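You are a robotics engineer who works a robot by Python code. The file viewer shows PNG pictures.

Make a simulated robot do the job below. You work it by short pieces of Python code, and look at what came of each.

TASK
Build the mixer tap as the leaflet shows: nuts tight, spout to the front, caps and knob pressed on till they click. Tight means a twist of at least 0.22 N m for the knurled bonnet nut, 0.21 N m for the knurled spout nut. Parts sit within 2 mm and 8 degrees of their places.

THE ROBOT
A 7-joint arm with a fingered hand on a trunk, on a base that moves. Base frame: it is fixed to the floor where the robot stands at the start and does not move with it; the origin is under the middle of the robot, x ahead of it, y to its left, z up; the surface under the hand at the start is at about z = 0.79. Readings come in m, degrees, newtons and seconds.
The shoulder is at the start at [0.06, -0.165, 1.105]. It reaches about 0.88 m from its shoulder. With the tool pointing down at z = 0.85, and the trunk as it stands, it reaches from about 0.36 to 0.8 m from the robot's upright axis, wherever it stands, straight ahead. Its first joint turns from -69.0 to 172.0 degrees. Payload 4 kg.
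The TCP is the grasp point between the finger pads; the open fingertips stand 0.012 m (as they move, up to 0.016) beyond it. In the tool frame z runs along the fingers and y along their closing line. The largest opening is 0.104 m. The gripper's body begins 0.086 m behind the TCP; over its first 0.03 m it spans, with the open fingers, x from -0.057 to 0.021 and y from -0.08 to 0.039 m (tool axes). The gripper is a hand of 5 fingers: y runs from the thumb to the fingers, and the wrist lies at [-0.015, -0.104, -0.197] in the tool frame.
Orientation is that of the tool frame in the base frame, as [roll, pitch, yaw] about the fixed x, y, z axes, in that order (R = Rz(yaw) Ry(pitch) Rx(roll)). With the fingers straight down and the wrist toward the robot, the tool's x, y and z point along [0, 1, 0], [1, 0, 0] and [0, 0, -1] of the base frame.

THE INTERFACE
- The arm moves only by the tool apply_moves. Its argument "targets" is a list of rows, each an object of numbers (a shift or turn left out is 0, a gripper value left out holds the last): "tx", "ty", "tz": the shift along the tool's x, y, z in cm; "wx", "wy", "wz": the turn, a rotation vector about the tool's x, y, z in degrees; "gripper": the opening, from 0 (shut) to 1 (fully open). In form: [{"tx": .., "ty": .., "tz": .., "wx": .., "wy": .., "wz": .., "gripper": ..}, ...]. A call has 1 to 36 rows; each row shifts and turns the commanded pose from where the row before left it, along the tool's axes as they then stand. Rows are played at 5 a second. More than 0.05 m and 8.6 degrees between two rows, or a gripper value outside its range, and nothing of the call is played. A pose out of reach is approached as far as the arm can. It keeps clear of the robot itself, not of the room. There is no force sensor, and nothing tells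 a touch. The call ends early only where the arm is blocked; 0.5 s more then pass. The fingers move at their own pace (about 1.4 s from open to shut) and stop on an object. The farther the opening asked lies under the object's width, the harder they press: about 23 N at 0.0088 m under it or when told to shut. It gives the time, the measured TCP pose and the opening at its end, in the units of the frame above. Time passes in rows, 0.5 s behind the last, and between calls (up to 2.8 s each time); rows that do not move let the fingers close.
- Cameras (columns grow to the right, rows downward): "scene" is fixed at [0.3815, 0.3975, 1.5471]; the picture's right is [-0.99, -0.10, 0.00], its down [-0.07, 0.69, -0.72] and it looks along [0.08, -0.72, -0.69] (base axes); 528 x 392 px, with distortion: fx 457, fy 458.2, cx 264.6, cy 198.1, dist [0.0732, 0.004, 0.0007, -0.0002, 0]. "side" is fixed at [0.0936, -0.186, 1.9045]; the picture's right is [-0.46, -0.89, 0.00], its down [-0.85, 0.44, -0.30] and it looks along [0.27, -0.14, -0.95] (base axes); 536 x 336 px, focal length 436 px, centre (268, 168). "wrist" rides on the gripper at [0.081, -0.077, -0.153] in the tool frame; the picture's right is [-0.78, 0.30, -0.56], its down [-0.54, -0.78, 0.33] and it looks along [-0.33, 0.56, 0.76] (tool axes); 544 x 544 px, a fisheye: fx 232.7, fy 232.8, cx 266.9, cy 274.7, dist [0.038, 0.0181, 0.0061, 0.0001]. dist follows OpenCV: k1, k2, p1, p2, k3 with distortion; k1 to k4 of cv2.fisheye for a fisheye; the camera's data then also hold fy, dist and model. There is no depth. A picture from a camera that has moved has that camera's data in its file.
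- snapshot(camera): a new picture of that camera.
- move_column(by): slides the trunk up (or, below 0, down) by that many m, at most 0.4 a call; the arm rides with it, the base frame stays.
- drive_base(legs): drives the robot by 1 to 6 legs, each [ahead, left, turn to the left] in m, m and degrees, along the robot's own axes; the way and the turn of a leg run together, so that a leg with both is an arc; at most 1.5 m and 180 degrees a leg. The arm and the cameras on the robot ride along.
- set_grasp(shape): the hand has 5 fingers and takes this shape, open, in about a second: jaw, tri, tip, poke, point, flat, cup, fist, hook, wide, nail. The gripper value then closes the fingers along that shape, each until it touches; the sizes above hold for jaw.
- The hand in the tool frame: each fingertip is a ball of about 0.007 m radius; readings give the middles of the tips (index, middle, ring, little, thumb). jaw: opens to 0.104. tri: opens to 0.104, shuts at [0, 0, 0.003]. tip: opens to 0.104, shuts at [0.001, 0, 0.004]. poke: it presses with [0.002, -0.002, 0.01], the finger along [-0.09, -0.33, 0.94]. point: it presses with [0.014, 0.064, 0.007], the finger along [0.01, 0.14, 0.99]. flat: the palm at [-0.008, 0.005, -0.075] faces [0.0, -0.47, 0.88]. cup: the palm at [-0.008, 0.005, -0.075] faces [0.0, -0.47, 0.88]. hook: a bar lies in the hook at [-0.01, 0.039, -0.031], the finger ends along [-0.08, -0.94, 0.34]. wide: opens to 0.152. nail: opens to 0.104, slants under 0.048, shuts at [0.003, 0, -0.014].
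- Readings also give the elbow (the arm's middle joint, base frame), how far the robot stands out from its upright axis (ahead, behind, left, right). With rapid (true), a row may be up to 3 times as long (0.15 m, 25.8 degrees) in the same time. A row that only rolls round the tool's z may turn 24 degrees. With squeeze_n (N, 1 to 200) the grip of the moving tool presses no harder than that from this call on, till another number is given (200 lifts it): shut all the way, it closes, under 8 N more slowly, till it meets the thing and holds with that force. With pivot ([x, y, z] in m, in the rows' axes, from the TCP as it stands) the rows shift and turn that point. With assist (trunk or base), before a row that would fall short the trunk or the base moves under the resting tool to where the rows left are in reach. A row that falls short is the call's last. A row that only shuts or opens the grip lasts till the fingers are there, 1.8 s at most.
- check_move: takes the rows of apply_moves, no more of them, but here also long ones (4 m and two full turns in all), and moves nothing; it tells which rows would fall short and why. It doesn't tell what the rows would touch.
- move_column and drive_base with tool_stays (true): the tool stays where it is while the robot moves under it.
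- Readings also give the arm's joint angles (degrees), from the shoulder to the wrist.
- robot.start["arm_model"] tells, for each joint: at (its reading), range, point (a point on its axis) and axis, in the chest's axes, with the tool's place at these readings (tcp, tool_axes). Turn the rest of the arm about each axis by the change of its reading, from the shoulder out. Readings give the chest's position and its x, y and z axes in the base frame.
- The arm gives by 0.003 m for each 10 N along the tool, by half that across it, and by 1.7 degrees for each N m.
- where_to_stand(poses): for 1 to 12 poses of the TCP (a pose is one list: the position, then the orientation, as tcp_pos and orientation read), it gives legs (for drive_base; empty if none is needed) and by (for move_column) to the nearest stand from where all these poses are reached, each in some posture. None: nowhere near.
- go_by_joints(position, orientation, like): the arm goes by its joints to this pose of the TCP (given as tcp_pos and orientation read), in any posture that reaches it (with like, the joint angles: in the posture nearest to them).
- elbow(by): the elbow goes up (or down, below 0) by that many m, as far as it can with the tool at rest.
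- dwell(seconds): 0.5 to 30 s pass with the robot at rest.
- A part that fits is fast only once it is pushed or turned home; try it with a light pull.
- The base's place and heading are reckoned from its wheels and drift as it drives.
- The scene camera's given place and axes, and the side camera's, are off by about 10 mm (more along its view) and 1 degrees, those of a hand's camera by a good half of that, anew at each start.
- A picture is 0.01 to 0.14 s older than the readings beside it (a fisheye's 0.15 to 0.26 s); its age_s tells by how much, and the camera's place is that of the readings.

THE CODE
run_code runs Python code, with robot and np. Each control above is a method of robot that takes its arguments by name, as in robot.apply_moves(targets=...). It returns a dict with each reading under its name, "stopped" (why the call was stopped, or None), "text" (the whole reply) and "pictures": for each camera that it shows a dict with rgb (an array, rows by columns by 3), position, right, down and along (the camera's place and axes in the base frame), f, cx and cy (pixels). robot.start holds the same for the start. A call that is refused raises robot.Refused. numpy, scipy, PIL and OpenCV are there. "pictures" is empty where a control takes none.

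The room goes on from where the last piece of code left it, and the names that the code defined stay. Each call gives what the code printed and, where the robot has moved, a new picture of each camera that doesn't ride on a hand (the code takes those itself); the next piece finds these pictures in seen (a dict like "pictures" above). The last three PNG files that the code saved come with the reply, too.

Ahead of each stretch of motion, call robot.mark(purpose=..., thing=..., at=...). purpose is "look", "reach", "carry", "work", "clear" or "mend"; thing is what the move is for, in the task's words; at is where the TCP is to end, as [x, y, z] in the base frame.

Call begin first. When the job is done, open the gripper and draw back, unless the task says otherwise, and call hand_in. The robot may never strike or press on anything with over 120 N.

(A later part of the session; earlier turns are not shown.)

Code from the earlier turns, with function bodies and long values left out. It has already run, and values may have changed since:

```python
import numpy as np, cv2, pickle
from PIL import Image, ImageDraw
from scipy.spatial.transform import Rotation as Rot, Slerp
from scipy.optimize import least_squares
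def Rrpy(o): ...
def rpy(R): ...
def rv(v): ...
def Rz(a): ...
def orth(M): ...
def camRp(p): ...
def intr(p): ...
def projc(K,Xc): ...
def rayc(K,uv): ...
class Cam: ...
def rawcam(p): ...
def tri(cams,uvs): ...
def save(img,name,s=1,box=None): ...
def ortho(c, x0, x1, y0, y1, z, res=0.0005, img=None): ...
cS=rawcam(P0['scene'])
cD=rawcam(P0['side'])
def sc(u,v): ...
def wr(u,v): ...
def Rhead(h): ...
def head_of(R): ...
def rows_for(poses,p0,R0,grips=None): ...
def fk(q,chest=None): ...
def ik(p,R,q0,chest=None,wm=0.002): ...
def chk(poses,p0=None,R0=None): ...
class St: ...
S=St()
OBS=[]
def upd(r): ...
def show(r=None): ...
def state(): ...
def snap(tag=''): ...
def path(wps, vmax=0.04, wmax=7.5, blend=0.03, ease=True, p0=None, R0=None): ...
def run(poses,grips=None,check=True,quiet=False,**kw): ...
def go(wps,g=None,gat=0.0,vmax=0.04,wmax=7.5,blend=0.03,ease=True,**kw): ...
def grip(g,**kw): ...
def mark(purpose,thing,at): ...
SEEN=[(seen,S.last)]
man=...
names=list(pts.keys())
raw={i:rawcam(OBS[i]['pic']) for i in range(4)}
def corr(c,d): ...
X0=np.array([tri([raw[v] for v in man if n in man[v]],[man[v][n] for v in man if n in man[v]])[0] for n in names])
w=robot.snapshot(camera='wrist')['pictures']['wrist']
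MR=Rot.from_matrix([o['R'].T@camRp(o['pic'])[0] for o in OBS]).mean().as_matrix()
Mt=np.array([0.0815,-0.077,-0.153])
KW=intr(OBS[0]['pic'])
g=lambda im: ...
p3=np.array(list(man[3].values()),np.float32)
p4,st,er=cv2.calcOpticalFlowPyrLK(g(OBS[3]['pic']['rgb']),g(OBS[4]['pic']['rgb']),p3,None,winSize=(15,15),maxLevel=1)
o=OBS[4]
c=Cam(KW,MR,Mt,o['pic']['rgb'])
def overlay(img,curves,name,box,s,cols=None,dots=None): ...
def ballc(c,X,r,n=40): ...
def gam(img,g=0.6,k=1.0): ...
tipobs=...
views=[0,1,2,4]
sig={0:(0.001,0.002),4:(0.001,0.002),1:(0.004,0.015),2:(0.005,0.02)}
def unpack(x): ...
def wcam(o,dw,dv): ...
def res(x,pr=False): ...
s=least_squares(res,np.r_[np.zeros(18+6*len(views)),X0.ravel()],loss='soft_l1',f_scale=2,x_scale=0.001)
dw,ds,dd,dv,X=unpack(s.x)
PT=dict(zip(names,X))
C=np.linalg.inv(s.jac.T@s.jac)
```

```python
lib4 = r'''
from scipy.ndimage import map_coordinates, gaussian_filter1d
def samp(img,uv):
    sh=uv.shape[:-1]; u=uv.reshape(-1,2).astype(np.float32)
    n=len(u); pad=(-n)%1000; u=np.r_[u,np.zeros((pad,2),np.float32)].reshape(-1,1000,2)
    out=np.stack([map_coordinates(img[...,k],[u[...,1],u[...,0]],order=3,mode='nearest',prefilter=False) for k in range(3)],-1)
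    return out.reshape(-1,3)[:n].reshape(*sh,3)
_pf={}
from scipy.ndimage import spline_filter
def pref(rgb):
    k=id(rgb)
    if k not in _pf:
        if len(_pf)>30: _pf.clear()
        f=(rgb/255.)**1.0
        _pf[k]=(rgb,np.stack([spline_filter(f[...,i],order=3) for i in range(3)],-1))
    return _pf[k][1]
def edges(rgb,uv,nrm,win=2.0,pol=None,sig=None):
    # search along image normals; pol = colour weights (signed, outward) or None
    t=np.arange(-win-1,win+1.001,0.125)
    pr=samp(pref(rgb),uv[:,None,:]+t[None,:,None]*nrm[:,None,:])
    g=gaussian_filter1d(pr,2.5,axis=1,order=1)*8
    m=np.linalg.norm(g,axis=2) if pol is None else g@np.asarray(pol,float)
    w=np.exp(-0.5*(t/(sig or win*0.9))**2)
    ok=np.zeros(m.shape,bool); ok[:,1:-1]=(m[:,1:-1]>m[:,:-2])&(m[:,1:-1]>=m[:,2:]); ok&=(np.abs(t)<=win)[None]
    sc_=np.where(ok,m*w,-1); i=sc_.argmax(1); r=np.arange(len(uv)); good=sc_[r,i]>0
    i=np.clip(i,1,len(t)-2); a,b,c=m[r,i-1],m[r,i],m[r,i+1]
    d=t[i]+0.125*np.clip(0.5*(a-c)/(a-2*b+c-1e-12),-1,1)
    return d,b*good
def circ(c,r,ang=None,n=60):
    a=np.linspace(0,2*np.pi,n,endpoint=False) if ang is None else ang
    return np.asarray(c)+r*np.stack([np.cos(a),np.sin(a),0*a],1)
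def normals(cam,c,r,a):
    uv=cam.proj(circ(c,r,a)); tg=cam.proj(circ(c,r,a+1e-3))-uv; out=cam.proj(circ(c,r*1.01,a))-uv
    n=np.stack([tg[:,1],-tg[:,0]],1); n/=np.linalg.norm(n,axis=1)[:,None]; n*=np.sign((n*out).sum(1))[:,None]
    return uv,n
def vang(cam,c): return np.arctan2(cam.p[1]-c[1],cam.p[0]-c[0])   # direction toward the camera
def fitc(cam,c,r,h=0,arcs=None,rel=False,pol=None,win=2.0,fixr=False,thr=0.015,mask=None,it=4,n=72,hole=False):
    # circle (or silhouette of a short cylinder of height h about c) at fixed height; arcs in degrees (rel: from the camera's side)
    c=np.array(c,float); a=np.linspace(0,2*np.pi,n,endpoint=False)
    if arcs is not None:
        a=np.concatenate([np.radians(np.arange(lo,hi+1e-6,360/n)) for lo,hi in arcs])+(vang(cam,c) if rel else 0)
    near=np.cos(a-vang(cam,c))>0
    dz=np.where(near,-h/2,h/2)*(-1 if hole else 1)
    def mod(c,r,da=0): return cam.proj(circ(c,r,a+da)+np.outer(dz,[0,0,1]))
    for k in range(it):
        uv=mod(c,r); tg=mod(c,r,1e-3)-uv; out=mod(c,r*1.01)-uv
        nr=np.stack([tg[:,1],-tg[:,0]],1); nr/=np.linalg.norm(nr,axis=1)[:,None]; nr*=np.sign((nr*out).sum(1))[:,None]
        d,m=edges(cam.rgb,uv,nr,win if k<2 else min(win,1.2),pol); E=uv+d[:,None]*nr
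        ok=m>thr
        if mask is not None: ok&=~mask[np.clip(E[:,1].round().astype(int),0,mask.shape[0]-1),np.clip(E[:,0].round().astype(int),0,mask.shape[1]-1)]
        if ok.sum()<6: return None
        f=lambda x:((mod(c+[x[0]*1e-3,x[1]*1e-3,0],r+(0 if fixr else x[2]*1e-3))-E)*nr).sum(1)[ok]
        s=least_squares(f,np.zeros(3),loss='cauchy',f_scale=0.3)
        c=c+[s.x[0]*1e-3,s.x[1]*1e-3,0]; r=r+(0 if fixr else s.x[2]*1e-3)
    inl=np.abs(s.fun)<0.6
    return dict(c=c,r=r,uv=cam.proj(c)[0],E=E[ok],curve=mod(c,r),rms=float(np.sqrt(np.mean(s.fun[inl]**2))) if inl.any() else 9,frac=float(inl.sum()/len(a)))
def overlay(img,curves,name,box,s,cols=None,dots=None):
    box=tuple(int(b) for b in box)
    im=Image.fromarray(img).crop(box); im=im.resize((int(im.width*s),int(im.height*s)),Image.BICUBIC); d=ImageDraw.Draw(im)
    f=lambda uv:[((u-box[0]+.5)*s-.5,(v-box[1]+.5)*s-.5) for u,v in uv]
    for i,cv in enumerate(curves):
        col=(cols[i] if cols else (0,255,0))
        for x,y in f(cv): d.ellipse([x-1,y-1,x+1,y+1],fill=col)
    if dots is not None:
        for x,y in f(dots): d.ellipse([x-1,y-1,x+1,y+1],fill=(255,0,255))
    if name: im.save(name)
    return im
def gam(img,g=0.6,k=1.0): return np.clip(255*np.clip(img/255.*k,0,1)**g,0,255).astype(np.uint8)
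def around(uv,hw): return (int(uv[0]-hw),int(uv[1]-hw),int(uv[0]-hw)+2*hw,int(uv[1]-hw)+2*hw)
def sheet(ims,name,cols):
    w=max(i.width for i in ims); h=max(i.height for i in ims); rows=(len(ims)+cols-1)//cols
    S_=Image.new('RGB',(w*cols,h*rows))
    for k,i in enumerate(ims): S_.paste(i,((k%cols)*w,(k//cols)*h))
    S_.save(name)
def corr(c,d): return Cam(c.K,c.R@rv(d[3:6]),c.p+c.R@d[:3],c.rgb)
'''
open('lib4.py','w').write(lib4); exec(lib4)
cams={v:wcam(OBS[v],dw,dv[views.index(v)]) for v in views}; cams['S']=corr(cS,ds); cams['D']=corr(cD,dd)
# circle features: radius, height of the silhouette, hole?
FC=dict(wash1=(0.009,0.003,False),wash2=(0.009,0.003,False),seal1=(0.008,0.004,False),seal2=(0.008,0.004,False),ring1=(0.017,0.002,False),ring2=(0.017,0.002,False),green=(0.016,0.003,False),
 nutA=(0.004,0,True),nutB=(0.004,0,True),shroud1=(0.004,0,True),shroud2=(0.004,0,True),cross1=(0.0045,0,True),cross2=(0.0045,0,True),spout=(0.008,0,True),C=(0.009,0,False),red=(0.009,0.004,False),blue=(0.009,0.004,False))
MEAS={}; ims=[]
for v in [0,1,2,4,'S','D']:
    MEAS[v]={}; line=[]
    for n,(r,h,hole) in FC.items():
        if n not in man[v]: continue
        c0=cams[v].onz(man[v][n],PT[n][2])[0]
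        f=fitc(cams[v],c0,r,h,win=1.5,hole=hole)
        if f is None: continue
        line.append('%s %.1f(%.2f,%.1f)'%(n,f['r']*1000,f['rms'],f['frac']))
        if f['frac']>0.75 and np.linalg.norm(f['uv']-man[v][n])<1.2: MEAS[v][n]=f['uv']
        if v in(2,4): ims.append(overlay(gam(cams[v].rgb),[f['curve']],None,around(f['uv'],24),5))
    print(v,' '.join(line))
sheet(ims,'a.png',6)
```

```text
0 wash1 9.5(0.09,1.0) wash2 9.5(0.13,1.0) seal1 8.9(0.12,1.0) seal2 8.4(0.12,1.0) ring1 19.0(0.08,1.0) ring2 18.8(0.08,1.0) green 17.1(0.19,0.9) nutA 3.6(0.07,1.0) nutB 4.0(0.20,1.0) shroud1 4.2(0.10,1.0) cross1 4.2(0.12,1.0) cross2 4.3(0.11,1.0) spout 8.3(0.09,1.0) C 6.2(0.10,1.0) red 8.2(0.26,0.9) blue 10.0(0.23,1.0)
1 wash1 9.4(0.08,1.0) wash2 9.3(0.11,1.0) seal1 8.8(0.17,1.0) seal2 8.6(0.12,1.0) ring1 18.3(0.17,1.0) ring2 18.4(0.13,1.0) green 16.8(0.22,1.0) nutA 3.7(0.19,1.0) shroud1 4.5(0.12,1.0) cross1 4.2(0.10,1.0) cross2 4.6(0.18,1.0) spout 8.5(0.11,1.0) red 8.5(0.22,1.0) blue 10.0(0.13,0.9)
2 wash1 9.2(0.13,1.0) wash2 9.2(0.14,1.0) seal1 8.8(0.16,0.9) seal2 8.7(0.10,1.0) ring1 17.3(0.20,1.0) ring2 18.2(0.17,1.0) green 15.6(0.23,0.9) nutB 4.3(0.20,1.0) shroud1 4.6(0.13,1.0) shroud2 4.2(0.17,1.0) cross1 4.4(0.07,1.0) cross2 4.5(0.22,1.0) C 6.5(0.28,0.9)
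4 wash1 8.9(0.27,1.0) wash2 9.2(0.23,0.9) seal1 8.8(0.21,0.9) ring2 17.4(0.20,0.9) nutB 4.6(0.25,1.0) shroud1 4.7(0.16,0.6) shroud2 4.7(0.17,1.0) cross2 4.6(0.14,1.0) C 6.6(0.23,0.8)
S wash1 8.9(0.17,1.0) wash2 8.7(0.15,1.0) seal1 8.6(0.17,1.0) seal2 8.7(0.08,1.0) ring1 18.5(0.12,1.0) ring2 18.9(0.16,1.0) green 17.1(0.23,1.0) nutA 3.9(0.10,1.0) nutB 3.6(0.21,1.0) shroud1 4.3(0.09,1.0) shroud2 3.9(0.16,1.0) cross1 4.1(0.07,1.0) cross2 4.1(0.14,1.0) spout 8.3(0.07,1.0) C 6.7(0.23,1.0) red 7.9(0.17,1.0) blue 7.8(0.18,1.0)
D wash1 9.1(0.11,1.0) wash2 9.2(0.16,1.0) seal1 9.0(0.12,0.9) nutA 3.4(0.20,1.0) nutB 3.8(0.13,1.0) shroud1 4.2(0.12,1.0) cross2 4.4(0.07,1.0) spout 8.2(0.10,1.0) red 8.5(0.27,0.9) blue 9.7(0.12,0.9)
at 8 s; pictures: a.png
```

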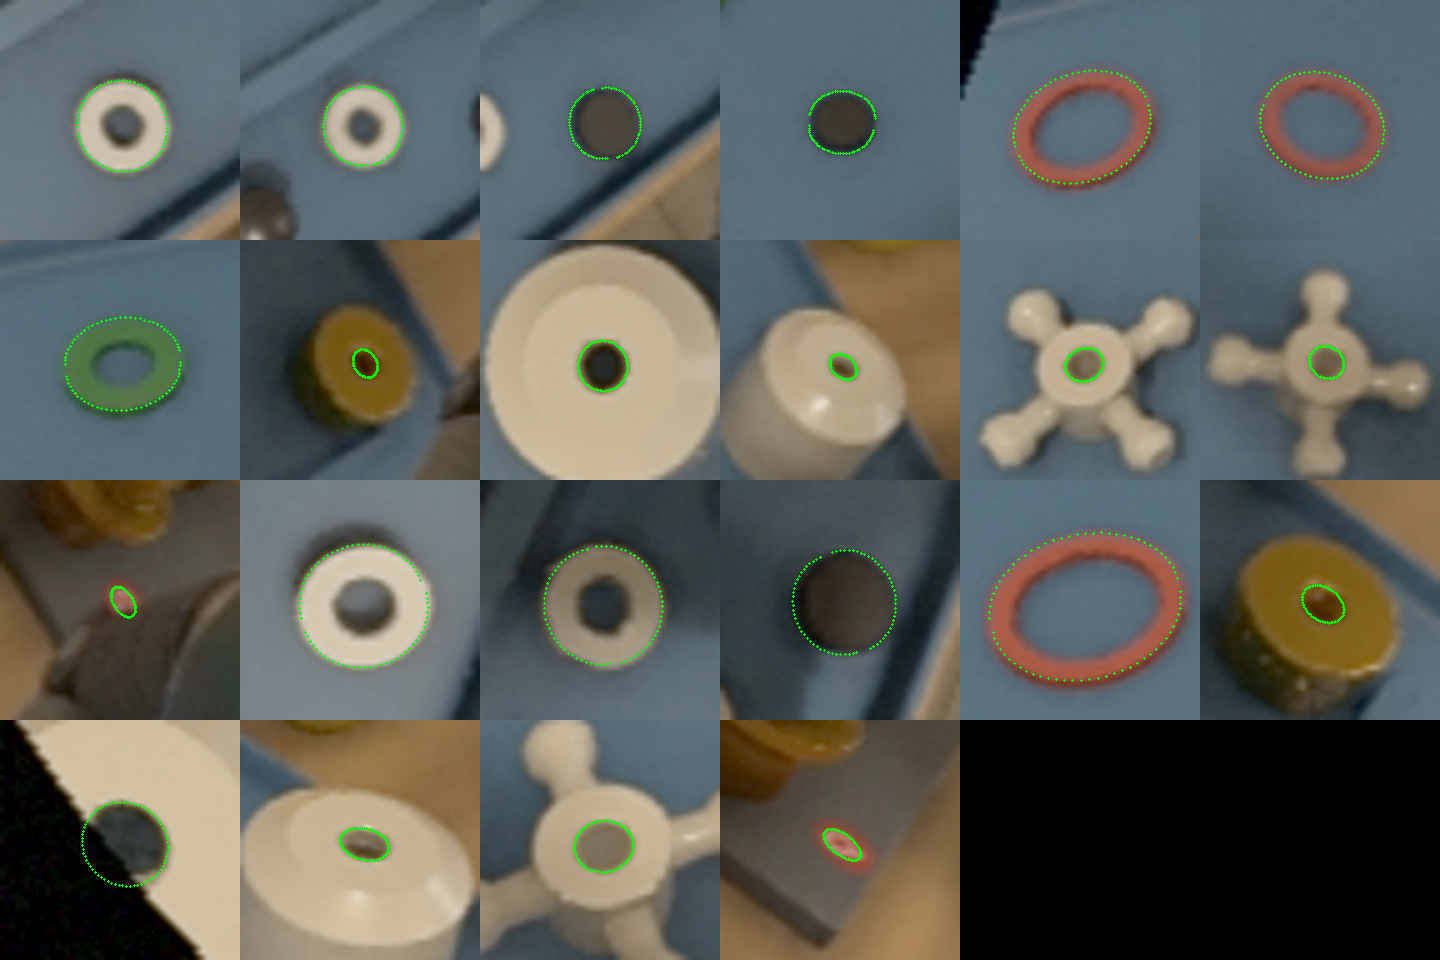

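```python
lib5 = r'''
from scipy.sparse import lil_matrix
class BA: pass
def vcam(v,x=None):
    if v=='S': return corr(cS,B.ds)
    if v=='D': return corr(cD,B.dd)
    return wcam(OBS[v],B.dw,B.dv.get(v,np.zeros(6)))
def wcam(o,dw,dv):
    R=rv(dv[3:])@o['R']; p=o['p']+dv[:3]
    return corr(Cam(KW,R@MR,p+R@Mt,o['pic']['rgb']),dw)
def tcam(rgb=None): return corr(Cam(KW,MR,Mt,rgb),B.dw)
def vtool(v):
    o=OBS[v]; d=B.dv.get(v,np.zeros(6)); return o['p']+d[:3], rv(d[3:])@o['R']
def solveBA(pr=True):
    vs=[v for v in B.M if v not in('S','D')]; ns=sorted({n for v in B.M for n in B.M[v]})
    x0=np.r_[B.dw,B.ds,B.dd,np.concatenate([B.dv.get(v,np.zeros(6)) for v in vs]),np.concatenate([PT[n] for n in ns])]
    o1=18+6*len(vs); idx={v:[ns.index(n) for n in B.M[v]] for v in B.M}; U={v:np.array([m[:2] for m in B.M[v].values()]) for v in B.M}; W={v:np.array([m[2] for m in B.M[v].values()]) for v in B.M}
    P0_=np.array([PT[n] for n in ns]); TA=np.array([a for a,b in B.tips]); TB=np.array([b for a,b in B.tips])
    def f(x,det=None):
        dw,ds,dd=x[:6],x[6:12],x[12:18]; dv=x[18:o1].reshape(-1,6); X=x[o1:].reshape(-1,3); out=[]
        for v in B.M:
            c=corr(cS,ds) if v=='S' else corr(cD,dd) if v=='D' else wcam(OBS[v],dw,dv[vs.index(v)])
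            e=c.proj(X[idx[v]])-U[v]; out.append((e/W[v][:,None]).ravel())
            if det is not None: det[v]=e
        e=corr(Cam(KW,MR,Mt),dw).proj(TA)-TB; out.append(e.ravel()/0.6)
        if det is not None: det['tips']=e
        for i,v in enumerate(vs):
            sp,sr=B.sig.get(v,(0.001,0.002)); out+=[dv[i,:3]/sp,dv[i,3:]/sr]
        out+=[dw[:3]/np.array([.006,.006,.02]),dw[3:]/0.01,ds[:3]/0.02,ds[3:]/0.02,dd[:3]/0.02,dd[3:]/0.02,(X-P0_).ravel()/0.05]
        return np.concatenate(out)
    s=least_squares(f,x0,loss='soft_l1',f_scale=2,x_scale=0.001,max_nfev=40)
    x=s.x; B.dw,B.ds,B.dd=x[:6],x[6:12],x[12:18]
    for i,v in enumerate(vs): B.dv[v]=x[18+6*i:24+6*i]
    for i,n in enumerate(ns): PT[n]=x[o1+3*i:o1+3*i+3]
    det={}; f(x,det); B.det=det
    if pr:
        print('dw',B.dw[:3]*1000,np.degrees(B.dw[3:]),'cam in tool',tcam().p,'tips rms %.2f'%np.sqrt((det['tips']**2).mean()))
        for v in B.M:
            bad=[(n,np.round(e,1).tolist()) for n,e in zip(B.M[v],det[v]) if np.abs(e).max()>0.7]
            if v in('S','D'): print(v,'rms %.2f'%np.sqrt((det[v]**2).mean()),bad)
            else:
                p,R=vtool(v); o=OBS[v]
                print(v,'rms %.2f'%np.sqrt((det[v]**2).mean()),'n',len(det[v]),'true-read',np.round(B.dv[v][:3]*1000,1),np.round(np.degrees(B.dv[v][3:]),2),'true-cmd',np.round((p-o['cp'])*1000,1),np.round(Rot.from_matrix(R@o['cR'].T).as_rotvec(degrees=True),2),bad)
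'''
open('lib5.py','w').write(lib5); exec(lib5)
B=BA(); B.dw,B.ds,B.dd=dw,ds,dd; B.dv={v:dv[views.index(v)] for v in views}; B.sig=sig; B.tips=list(tipobs); B.M={}
LUM=[-0.58,-0.58,-0.58]
FC=dict(wash1=(0.0092,0,LUM),wash2=(0.0092,0,LUM),seal1=(0.0087,0.004,None),seal2=(0.0087,0.004,None),ring1=(0.0182,0,[-1,0,0]),ring2=(0.0182,0,[-1,0,0]),green=(0.0165,0.003,[0,-0.4,1]),
 nutA=(0.0042,0,None),nutB=(0.0042,0,None),shroud1=(0.0045,0,None),shroud2=(0.0045,0,None),cross1=(0.0045,0,None),cross2=(0.0045,0,None),spout=(0.0084,0,None),C=(0.0095,0,[-0.9,0.3,0.3]))
for v in [0,1,2,4,'S','D']:
    B.M[v]={}; line=[]; c=vcam(v)
    for n in man[v]:
        B.M[v][n]=(*man[v][n],0.5)
        if n not in FC: continue
        r,h,pol=FC[n]
        f=fitc(c,c.onz(man[v][n],PT[n][2])[0],r,h,win=1.5,pol=pol,thr=0.008)
        if f and f['frac']>0.8 and np.linalg.norm(f['uv']-man[v][n])<1.2: B.M[v][n]=(*f['uv'],0.15)
        else: line.append(n)
    print(v,'failed',line)
del B.M[4]['shroud1']
solveBA()
for n in PT: print(n,PT[n])
p,R=vtool(4); print('seal in tool',R.T@(PT['seal1']-p),'wash2',R.T@(PT['wash2']-p))
c=vcam(4); o=ortho(c,0.33,0.44,-0.29,-0.16,0.794,0.00012); Image.fromarray(gam(o)).save('a.png')
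```

```text
0 failed []
1 failed []
2 failed ['C']
4 failed ['ring2', 'shroud1', 'C']
S failed []
D failed []
dw [ 6.7678 -4.822  19.1831] [ 0.2369 -0.3002 -0.2706] cam in tool [ 0.0724 -0.0606 -0.1438] tips rms 0.32
0 rms 0.26 n 22 true-read [ 0.  -0.3  0.2] [-0.01  0.    0.03] true-cmd [ 0.  -0.3  0.2] [-0.01  0.    0.03] [('hot', [1.0, -0.2]), ('rodtop', [-0.8, 0.0])]
1 rms 0.15 n 16 true-read [ 0.3 -0.9 -0.9] [-0.05  0.2  -0.06] true-cmd [-0.5  0.6 -0. ] [-0.04  0.06 -0.16] []
2 rms 0.33 n 16 true-read [ 2.1 -0.8  3.4] [0.13 0.41 1.06] true-cmd [0.4 2.2 6. ] [-0.04  0.28  1.16] [('hot', [-0.1, 1.0]), ('C', [1.0, 0.8])]
4 rms 0.32 n 12 true-read [-0.2  0.4 -0.3] [-0.02 -0.02 -0.03] true-cmd [-0.1  1.5  1.1] [-0.15 -0.08 -0.03] [('knob', [-0.7, -0.1]), ('C', [0.8, 0.1])]
S rms 0.14 []
D rms 0.23 [('knob', [-0.8, -0.3]), ('cold', [0.1, 0.7])]
nutA [ 0.7542 -0.117   0.8091]
nutB [ 0.3918 -0.3515  0.8092]
wash1 [ 0.4214 -0.1108  0.7992]
wash2 [ 0.3979 -0.2077  0.7987]
seal1 [ 0.3694 -0.2323  0.7959]
seal2 [ 0.6055 -0.2817  0.7956]
red [0.5267 0.0093 0.8027]
blue [ 0.6192 -0.1004  0.8006]
shroud1 [ 0.484  -0.1388  0.829 ]
shroud2 [ 0.475  -0.3789  0.8307]
cross1 [ 0.6158 -0.2061  0.8089]
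cross2 [ 0.4907 -0.2882  0.8088]
spout [ 0.5988 -0.025   0.8231]
ring1 [ 0.7008 -0.2027  0.7965]
ring2 [ 0.5567 -0.338   0.7962]
green [ 0.6738 -0.2727  0.7947]
snut [ 0.6441 -0.05    0.8065]
knob [ 0.4053 -0.1738  0.8064]
hot [ 0.3832 -0.511   0.8485]
cold [ 0.3221 -0.7055  0.8475]
rodtop [ 0.3953 -0.6227  0.8987]
C [ 0.3428 -0.5001  0.8014]
F [ 0.2821 -0.6928  0.7991]
seal in tool [0.0126 0.0014 0.0403] wash2 [ 0.031  -0.0315  0.0374]
at 8 s; pictures: a.png
```

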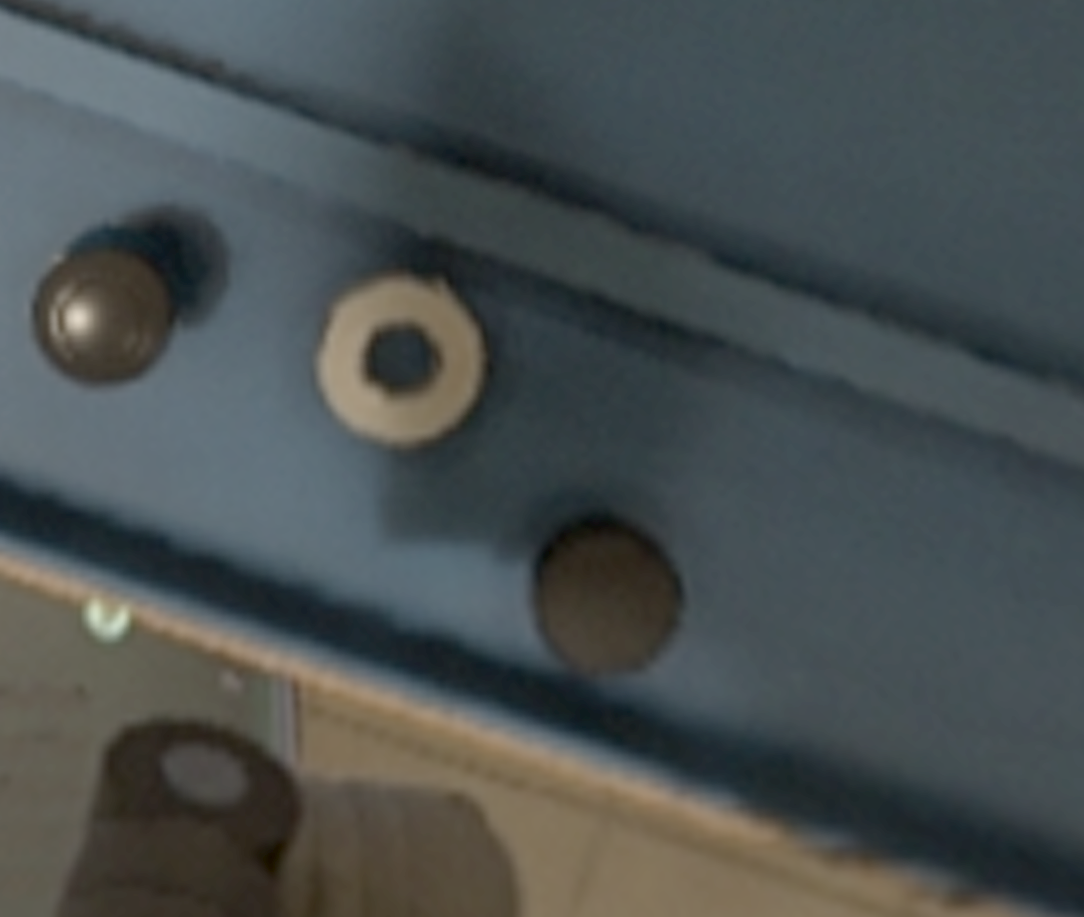

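```python
def rest(tag=''):
    upd(robot.dwell(seconds=0.5)); return snap(tag)
def setoff(v):
    p,R=vtool(v); S.off=p-OBS[v]['cp']; S.offR=R@OBS[v]['cR'].T
setoff(4)
def cmd_for(X,tool,R):
    # commanded TCP that puts the tool point `tool` on the true world point X
    return np.asarray(X)-S.offR@R@np.asarray(tool)-S.off
R=Rhead(-110); ZM=0.7935
tgt=cmd_for([*PT['seal1'][:2],ZM+0.004],[0.0025,-0.0005,-0.0068],R); print(tgt)
mark('reach','seat washer (black seal)',tgt)
go([(tgt+[0,0,0.02],R),(tgt,R)],vmax=0.02,blend=0.01)
o=rest('seal1 hover'); state()
c=tcam(o['pic']['rgb'])
overlay(gam(o['pic']['rgb']),[ballc(c,t,r) for t,r in zip(o['tips'][[0,4]],(0.0075,0.009))],'a.png',(190,260,330,400),8);
```

```text
[ 0.3669 -0.2334  0.7895]
t 9.1 tcp [ 0.3658 -0.2318  0.7915] head -110.0 err mm [-1.1  1.6  2. ] deg [-0.16 -0.15 -0.  ] w 0.0276 stop None
obs 5 seal1 hover
t 9.6 tcp [ 0.3661 -0.2314  0.7916] head -110.0 err mm [-0.8  2.   2.1] deg [-0.13 -0.06 -0.  ] w 0.0276 stop None
  q [99.3, 46.2, -124.4, 123.4, -95.8, 100.5, 7.2] elbow [0.3058, -0.3975, 1.1371] tips [[0.0027, 0.0211, -0.0141], [-0.009, -0.0048, -0.0472], [-0.0248, -0.0063, -0.0554], [-0.036, -0.0073, -0.061], [0.0019, -0.0224, -0.0153]] trunk [-0.6, 0.31]
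at 10 s; pictures: scene, side, a.png
```

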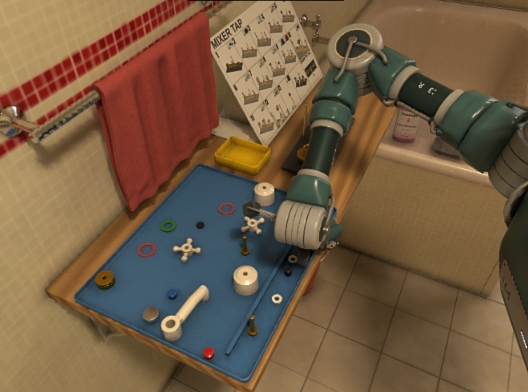

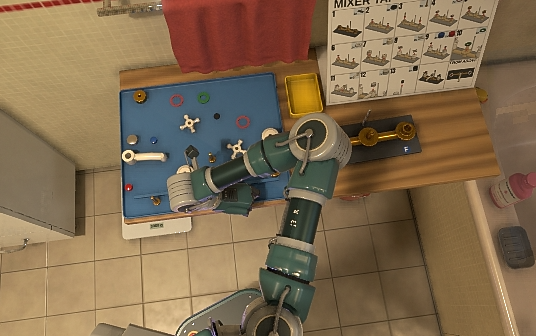

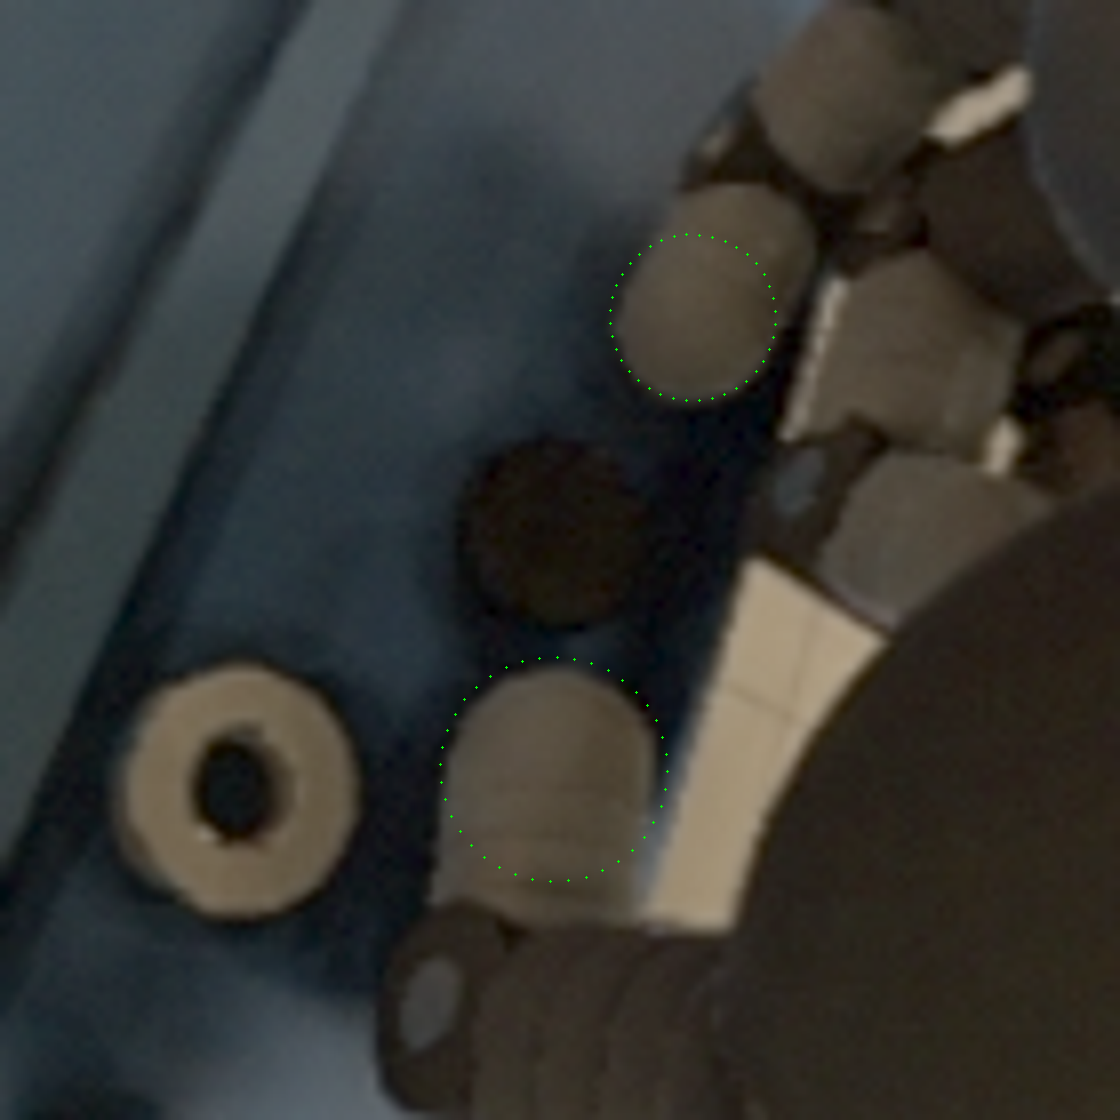

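```python
HM=np.zeros((544,544),np.uint8)
cv2.fillPoly(HM,[(np.array([(835,580),(905,580),(1030,680),(1200,820),(1240,870),(1360,860),(1360,1360),(1020,1360),(1010,1190),(900,1070),(885,990),(750,1060),(690,1030),(585,1000),(585,930),(700,920),(715,870),(700,810),(720,740),(690,700),(745,610)])/2.5).astype(np.int32)],1)
cv2.circle(HM,(267,275),560,1,2*(560-283))
def hmask(o):
    m=HM.copy(); c=tcam()
    for k,r in ((0,0.0085),(4,0.0098)):
        t=o['tips'][k]
        for s_ in np.linspace(0,1,6):
            d=np.array([0,0.016,-0.016]) if k==0 else np.array([0,-0.022,-0.012])
            cv2.fillPoly(m,[ballc(c,t+s_*d,r).round().astype(np.int32)],1)
    return m>0
GONE=set()
def measure(v,ns=None,pr=True,sig=0.15):
    o=OBS[v]; c=vcam(v); m=hmask(o); B.M.setdefault(v,{}); fs={}
    for n in (ns or FC):
        if n in GONE: continue
        r,h,pol=FC[n][:3]; uv=c.proj(PT[n])[0]
        if not(8<uv[0]<536 and 8<uv[1]<536) or m[int(uv[1]),int(uv[0])]: continue
        f=fitc(c,PT[n],r,h,win=2.5,pol=pol,thr=0.004,mask=m,it=5)
        if f and f['frac']>0.75 and abs(f['r']-r)<0.001: B.M[v][n]=(*f['uv'],sig); fs[n]=f
    if pr: print(v,'measured',{n:np.round(f['uv']-c.proj(PT[n])[0],1).tolist() for n,f in fs.items()})
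    return fs
fs=measure(5); solveBA(); setoff(5)
p,R5=vtool(5); print('seal in tool',R5.T@(PT['seal1']-p),p)
overlay(gam(OBS[5]['pic']['rgb']),[f['curve'] for f in fs.values()],'a.png',(0,0,544,544),2.5);
```

```text
5 measured {'wash1': [-1.0, -0.2], 'wash2': [-0.7, -0.5], 'seal1': [-0.4, -0.6], 'ring2': [-0.6, -1.3], 'nutB': [-0.3, -0.9], 'shroud2': [-0.7, -0.1], 'cross2': [-0.7, -0.9], 'C': [-0.5, 0.6]}
dw [ 6.7254 -4.6322 19.1977] [ 0.2928 -0.2858 -0.2675] cam in tool [ 0.0723 -0.0607 -0.1437] tips rms 0.32
0 rms 0.24 n 22 true-read [ 0.  -0.3  0.2] [-0.01  0.01  0.02] true-cmd [ 0.  -0.3  0.2] [-0.01  0.01  0.02] [('hot', [1.0, -0.2]), ('rodtop', [-0.8, 0.0])]
1 rms 0.14 n 16 true-read [ 0.4 -1.  -0.8] [-0.03  0.19 -0.06] true-cmd [-0.4  0.5  0.1] [-0.02  0.05 -0.16] []
2 rms 0.36 n 16 true-read [ 2.3 -0.8  3.5] [0.12 0.38 1.06] true-cmd [0.6 2.2 6.1] [-0.05  0.25  1.16] [('hot', [-0.1, 1.1]), ('C', [0.9, 1.2])]
4 rms 0.39 n 12 true-read [ 0.1  0.3 -0.2] [-0.01 -0.01 -0.04] true-cmd [0.2 1.4 1.2] [-0.13 -0.07 -0.04] [('ring2', [-0.9, -1.0]), ('knob', [-0.7, -0.1]), ('C', [0.7, 0.7])]
S rms 0.16 []
D rms 0.23 [('knob', [-0.8, -0.2]), ('cold', [0.1, 0.7])]
5 rms 0.07 n 8 true-read [-0.3  0.2 -0.1] [-0.02 -0.    0.02] true-cmd [-1.1  2.2  2. ] [-0.15 -0.06  0.02] []
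seal in tool [ 0.0041 -0.0003 -0.0047] [ 0.3658 -0.2312  0.7915]
at 10 s; pictures: a.png
```

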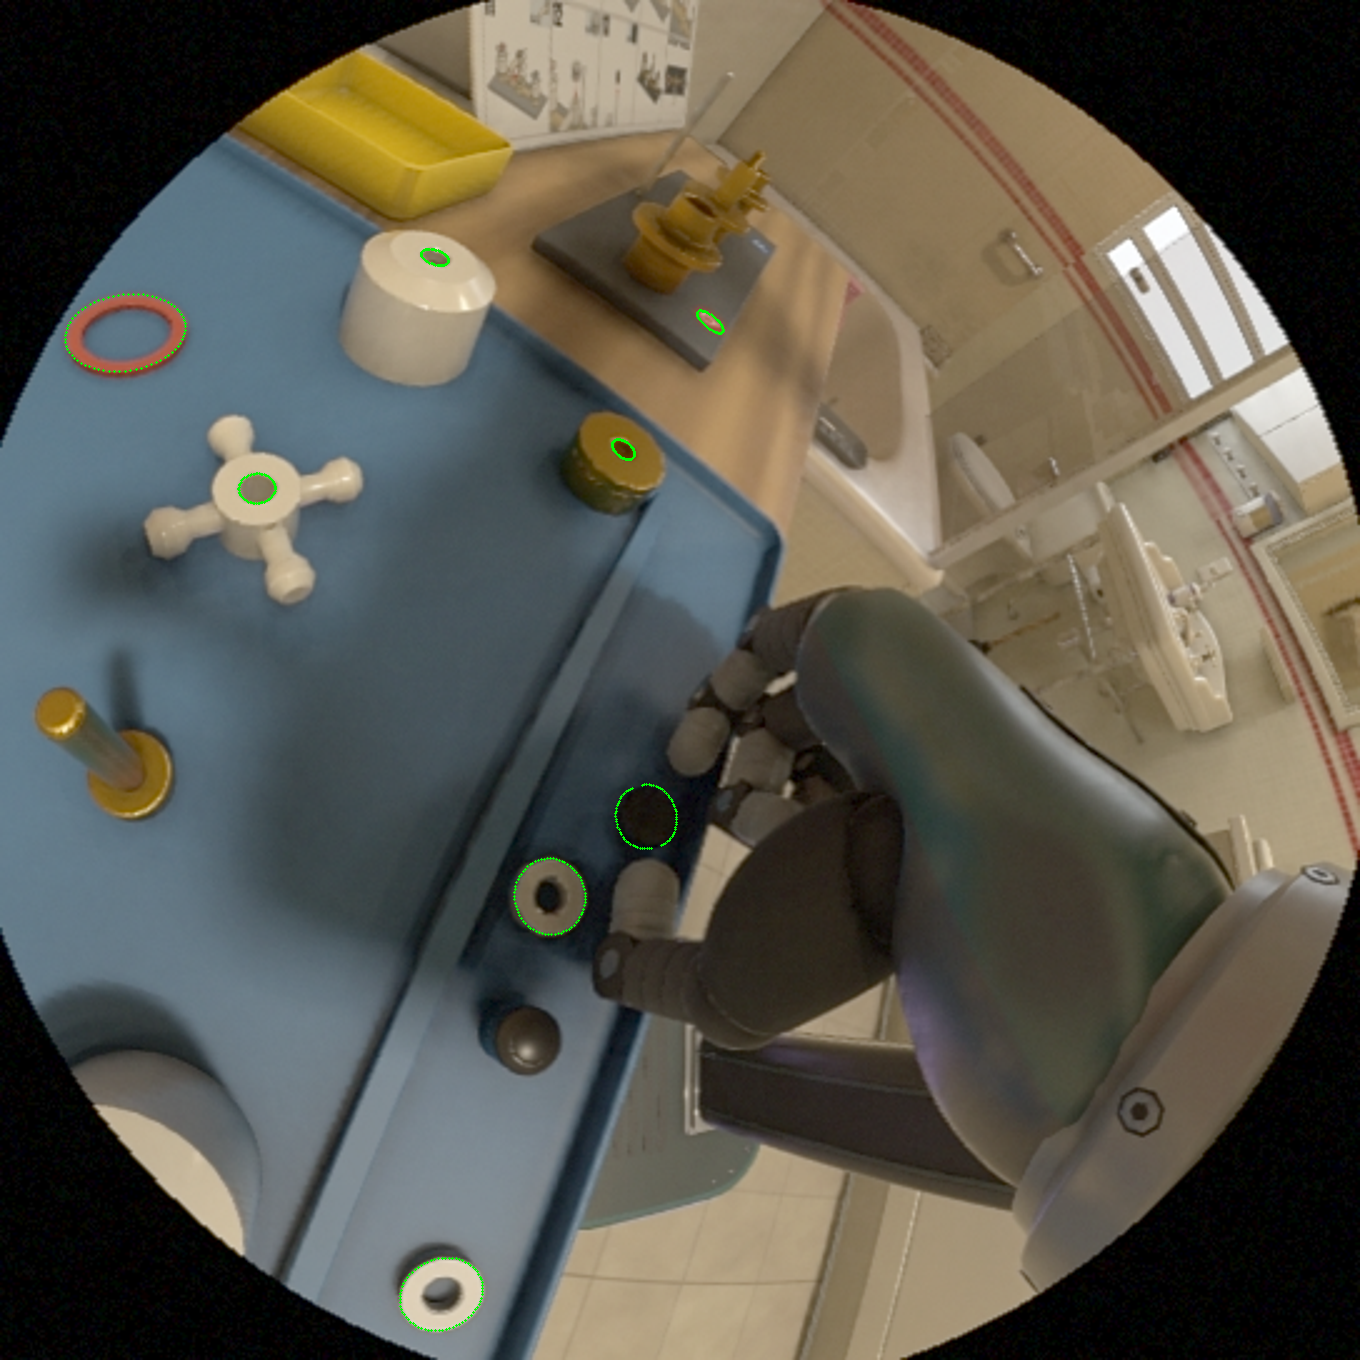

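```python
def nudge(d,n=1,**kw):
    p0=S.p.copy(); return run([(p0+np.asarray(d,float)*1e-3*(i+1)/n,S.R) for i in range(n)],**kw)
def tips(): return np.array(S.last['fingertips'])[[0,4]]*1000
nudge(S.R@[1.6,0,0]+[0,0,-5.0],2); print(tips())
nudge([0,0,-1.2]); print(tips())
```

```text
t 10.3 tcp [ 0.3675 -0.2329  0.7867] head -110.0 err mm [-0.9  1.   2.2] deg [-0.16 -0.15 -0.  ] w 0.0283 stop None
[[  2.7  21.1 -14.1]
 [  1.9 -22.4 -15.3]]
t 10.8 tcp [ 0.3677 -0.2324  0.7857] head -110.0 err mm [-0.7  1.5  2.4] deg [-0.26 -0.12 -0.  ] w 0.0286 stop None
[[  2.7  21.1 -14.1]
 [  1.9 -22.4 -15.3]]
at 11 s; pictures: scene, side
```

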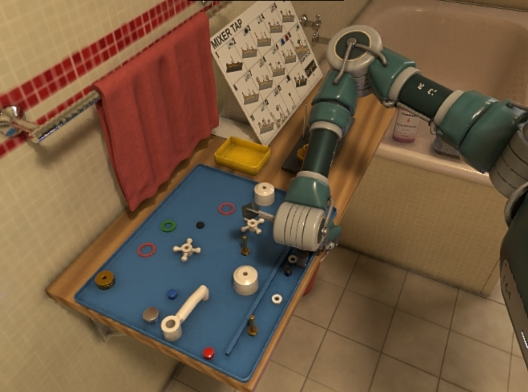

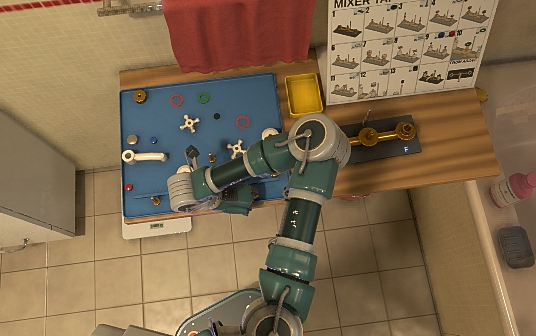

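```python
o=snap('seal1 touch'); v=len(OBS)-1
fs=measure(v); solveBA(False); p,Rv=vtool(v); print(p,(p-o['cp'])*1000,'seal in tool',Rv.T@(PT['seal1']-p))
c=tcam()
ims=[overlay(gam(OBS[k]['pic']['rgb'],0.5),[ballc(c,t,r) for t,r in zip(o['tips'][[0,4]],(0.0075,0.009))],None,(220,270,310,400),8) for k in (5,v)]
sheet(ims,'a.png',2)
```

```text
obs 6 seal1 touch
6 measured {'wash1': [-1.1, -1.4], 'wash2': [-1.5, 0.0], 'ring2': [-0.2, 1.3], 'nutB': [-1.0, 0.9], 'shroud2': [-1.0, 1.3], 'cross2': [-0.4, 1.6], 'C': [-0.9, 0.3]}
[ 0.3675 -0.2324  0.7867] [-0.9064  1.481   3.3235] seal in tool [ 0.002  -0.0007 -0.0088]
at 11 s; pictures: a.png
```

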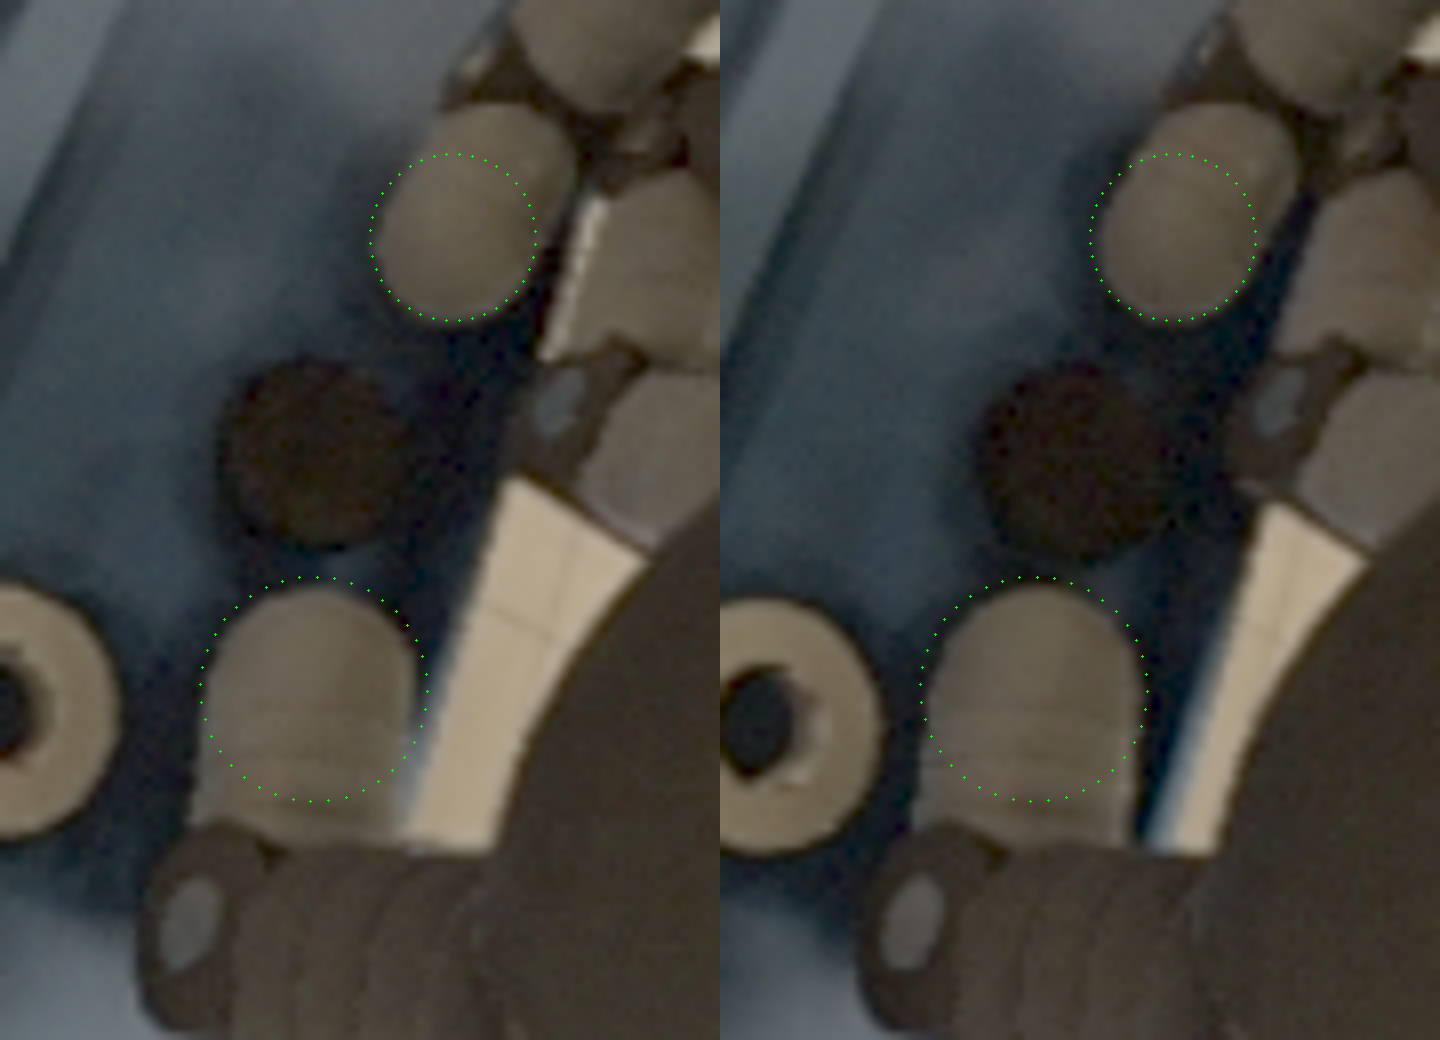

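```python
r=grip(0.0,squeeze_n=5); print(tips())
o=rest('seal1 gripped'); print(tips(),S.last['width'])
mark('carry','seat washer (black seal)',[0.383,-0.511,0.85])
nudge([0,0,24],3)
o2=rest('seal1 lifted'); print(tips(),S.last['width'])
ims=[overlay(gam(k['pic']['rgb'],0.5),[ballc(c,t,r) for t,r in zip(k['tips'][[0,4]],(0.0075,0.009))],None,(220,270,310,400),8) for k in (o,o2)]
sheet(ims,'a.png',2)
```

```text
t 11.5 tcp [ 0.3678 -0.2325  0.7854] head -110.0 err mm [-0.6  1.4  2.1] deg [-0.29 -0.21 -0.  ] w 0.0198 stop None
[[  3.4  15.2 -14.2]
 [  3.4 -16.7 -15. ]]
obs 7 seal1 gripped
[[  3.1  13.6 -14.3]
 [  2.3 -15.1 -15.5]] 0.0142
t 13.1 tcp [ 0.3676 -0.2341  0.8066] head -110.0 err mm [-0.8 -0.2 -0.7] deg [-0.07 -0.19 -0.  ] w 0.013 stop None
obs 8 seal1 lifted
[[  3.1  13.6 -14.3]
 [  2.3 -15.1 -15.5]] 0.0129
at 14 s; pictures: scene, side, a.png
```

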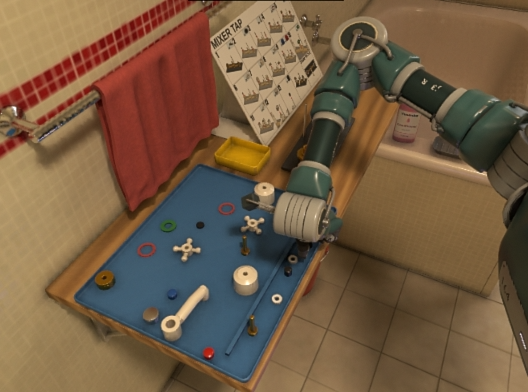

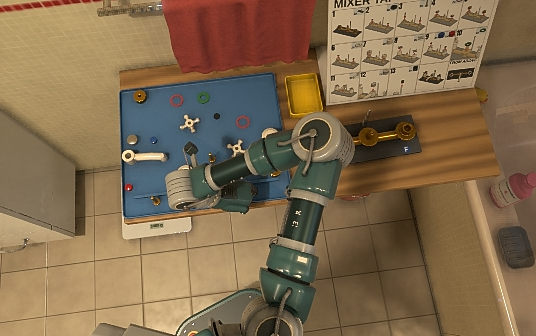

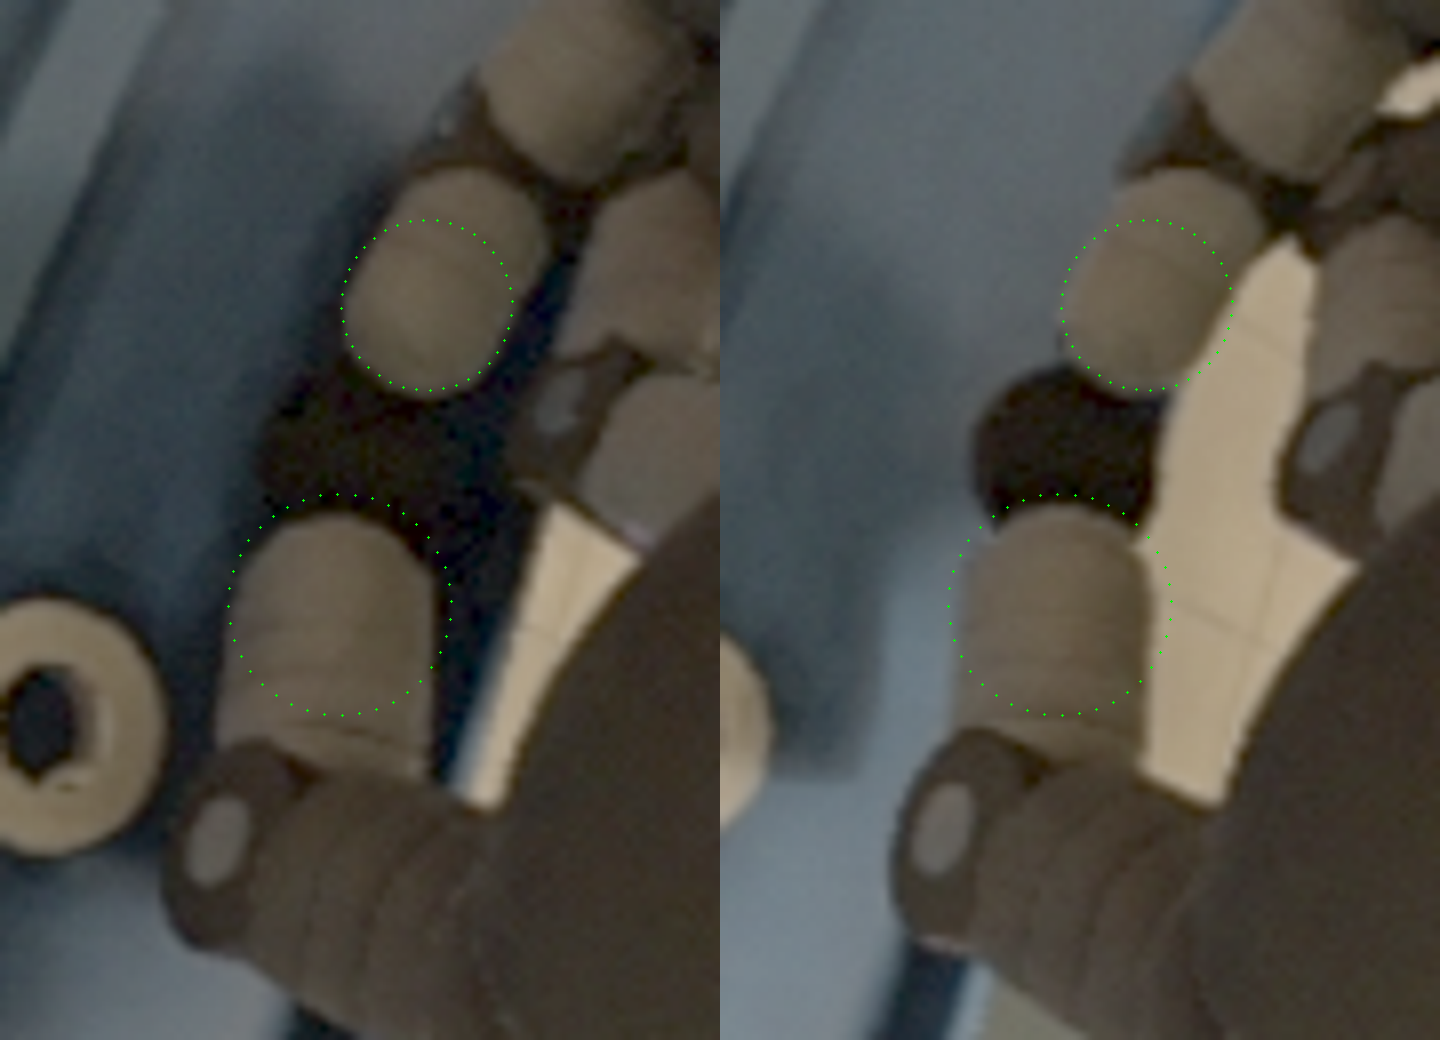

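```python
GONE.add('seal1')
R=Rhead(-110)
go([([0.368,-0.245,0.865],R),([0.378,-0.43,0.895],R)],blend=0.04)
o=rest('way to hot'); save(gam(o['pic']['rgb'],0.7),'a.png',2.5)
go([([0.381,-0.510,0.868],R)],vmax=0.03)
o=rest('above hot'); save(gam(o['pic']['rgb'],0.7),'b.png',2.5); state()
```

```text
t 15.6 tcp [ 0.377  -0.4287  0.8952] head -110.0 err mm [-1.   1.3  0.2] deg [-0.03 -0.09 -0.  ] w 0.0129 stop None
obs 9 way to hot
t 17.5 tcp [ 0.3808 -0.5108  0.8683] head -110.0 err mm [-0.2 -0.8  0.3] deg [-0.03 -0.09 -0.  ] w 0.0129 stop None
obs 10 above hot
t 18.0 tcp [ 0.3806 -0.5108  0.8682] head -110.0 err mm [-0.4 -0.8  0.2] deg [-0.16 -0.15 -0.  ] w 0.0121 stop None
  q [117.2, 86.1, -125.5, 108.6, -119.1, 106.4, -49.8] elbow [0.1017, -0.5042, 1.1133] tips [[0.0042, 0.0121, -0.0136], [-0.0094, -0.0034, -0.0569], [-0.0248, -0.0059, -0.0642], [-0.0368, -0.0058, -0.0687], [0.0028, -0.0156, -0.0147]] trunk [-0.6, 0.31]
at 18 s; pictures: scene, side, a.png, b.png
```

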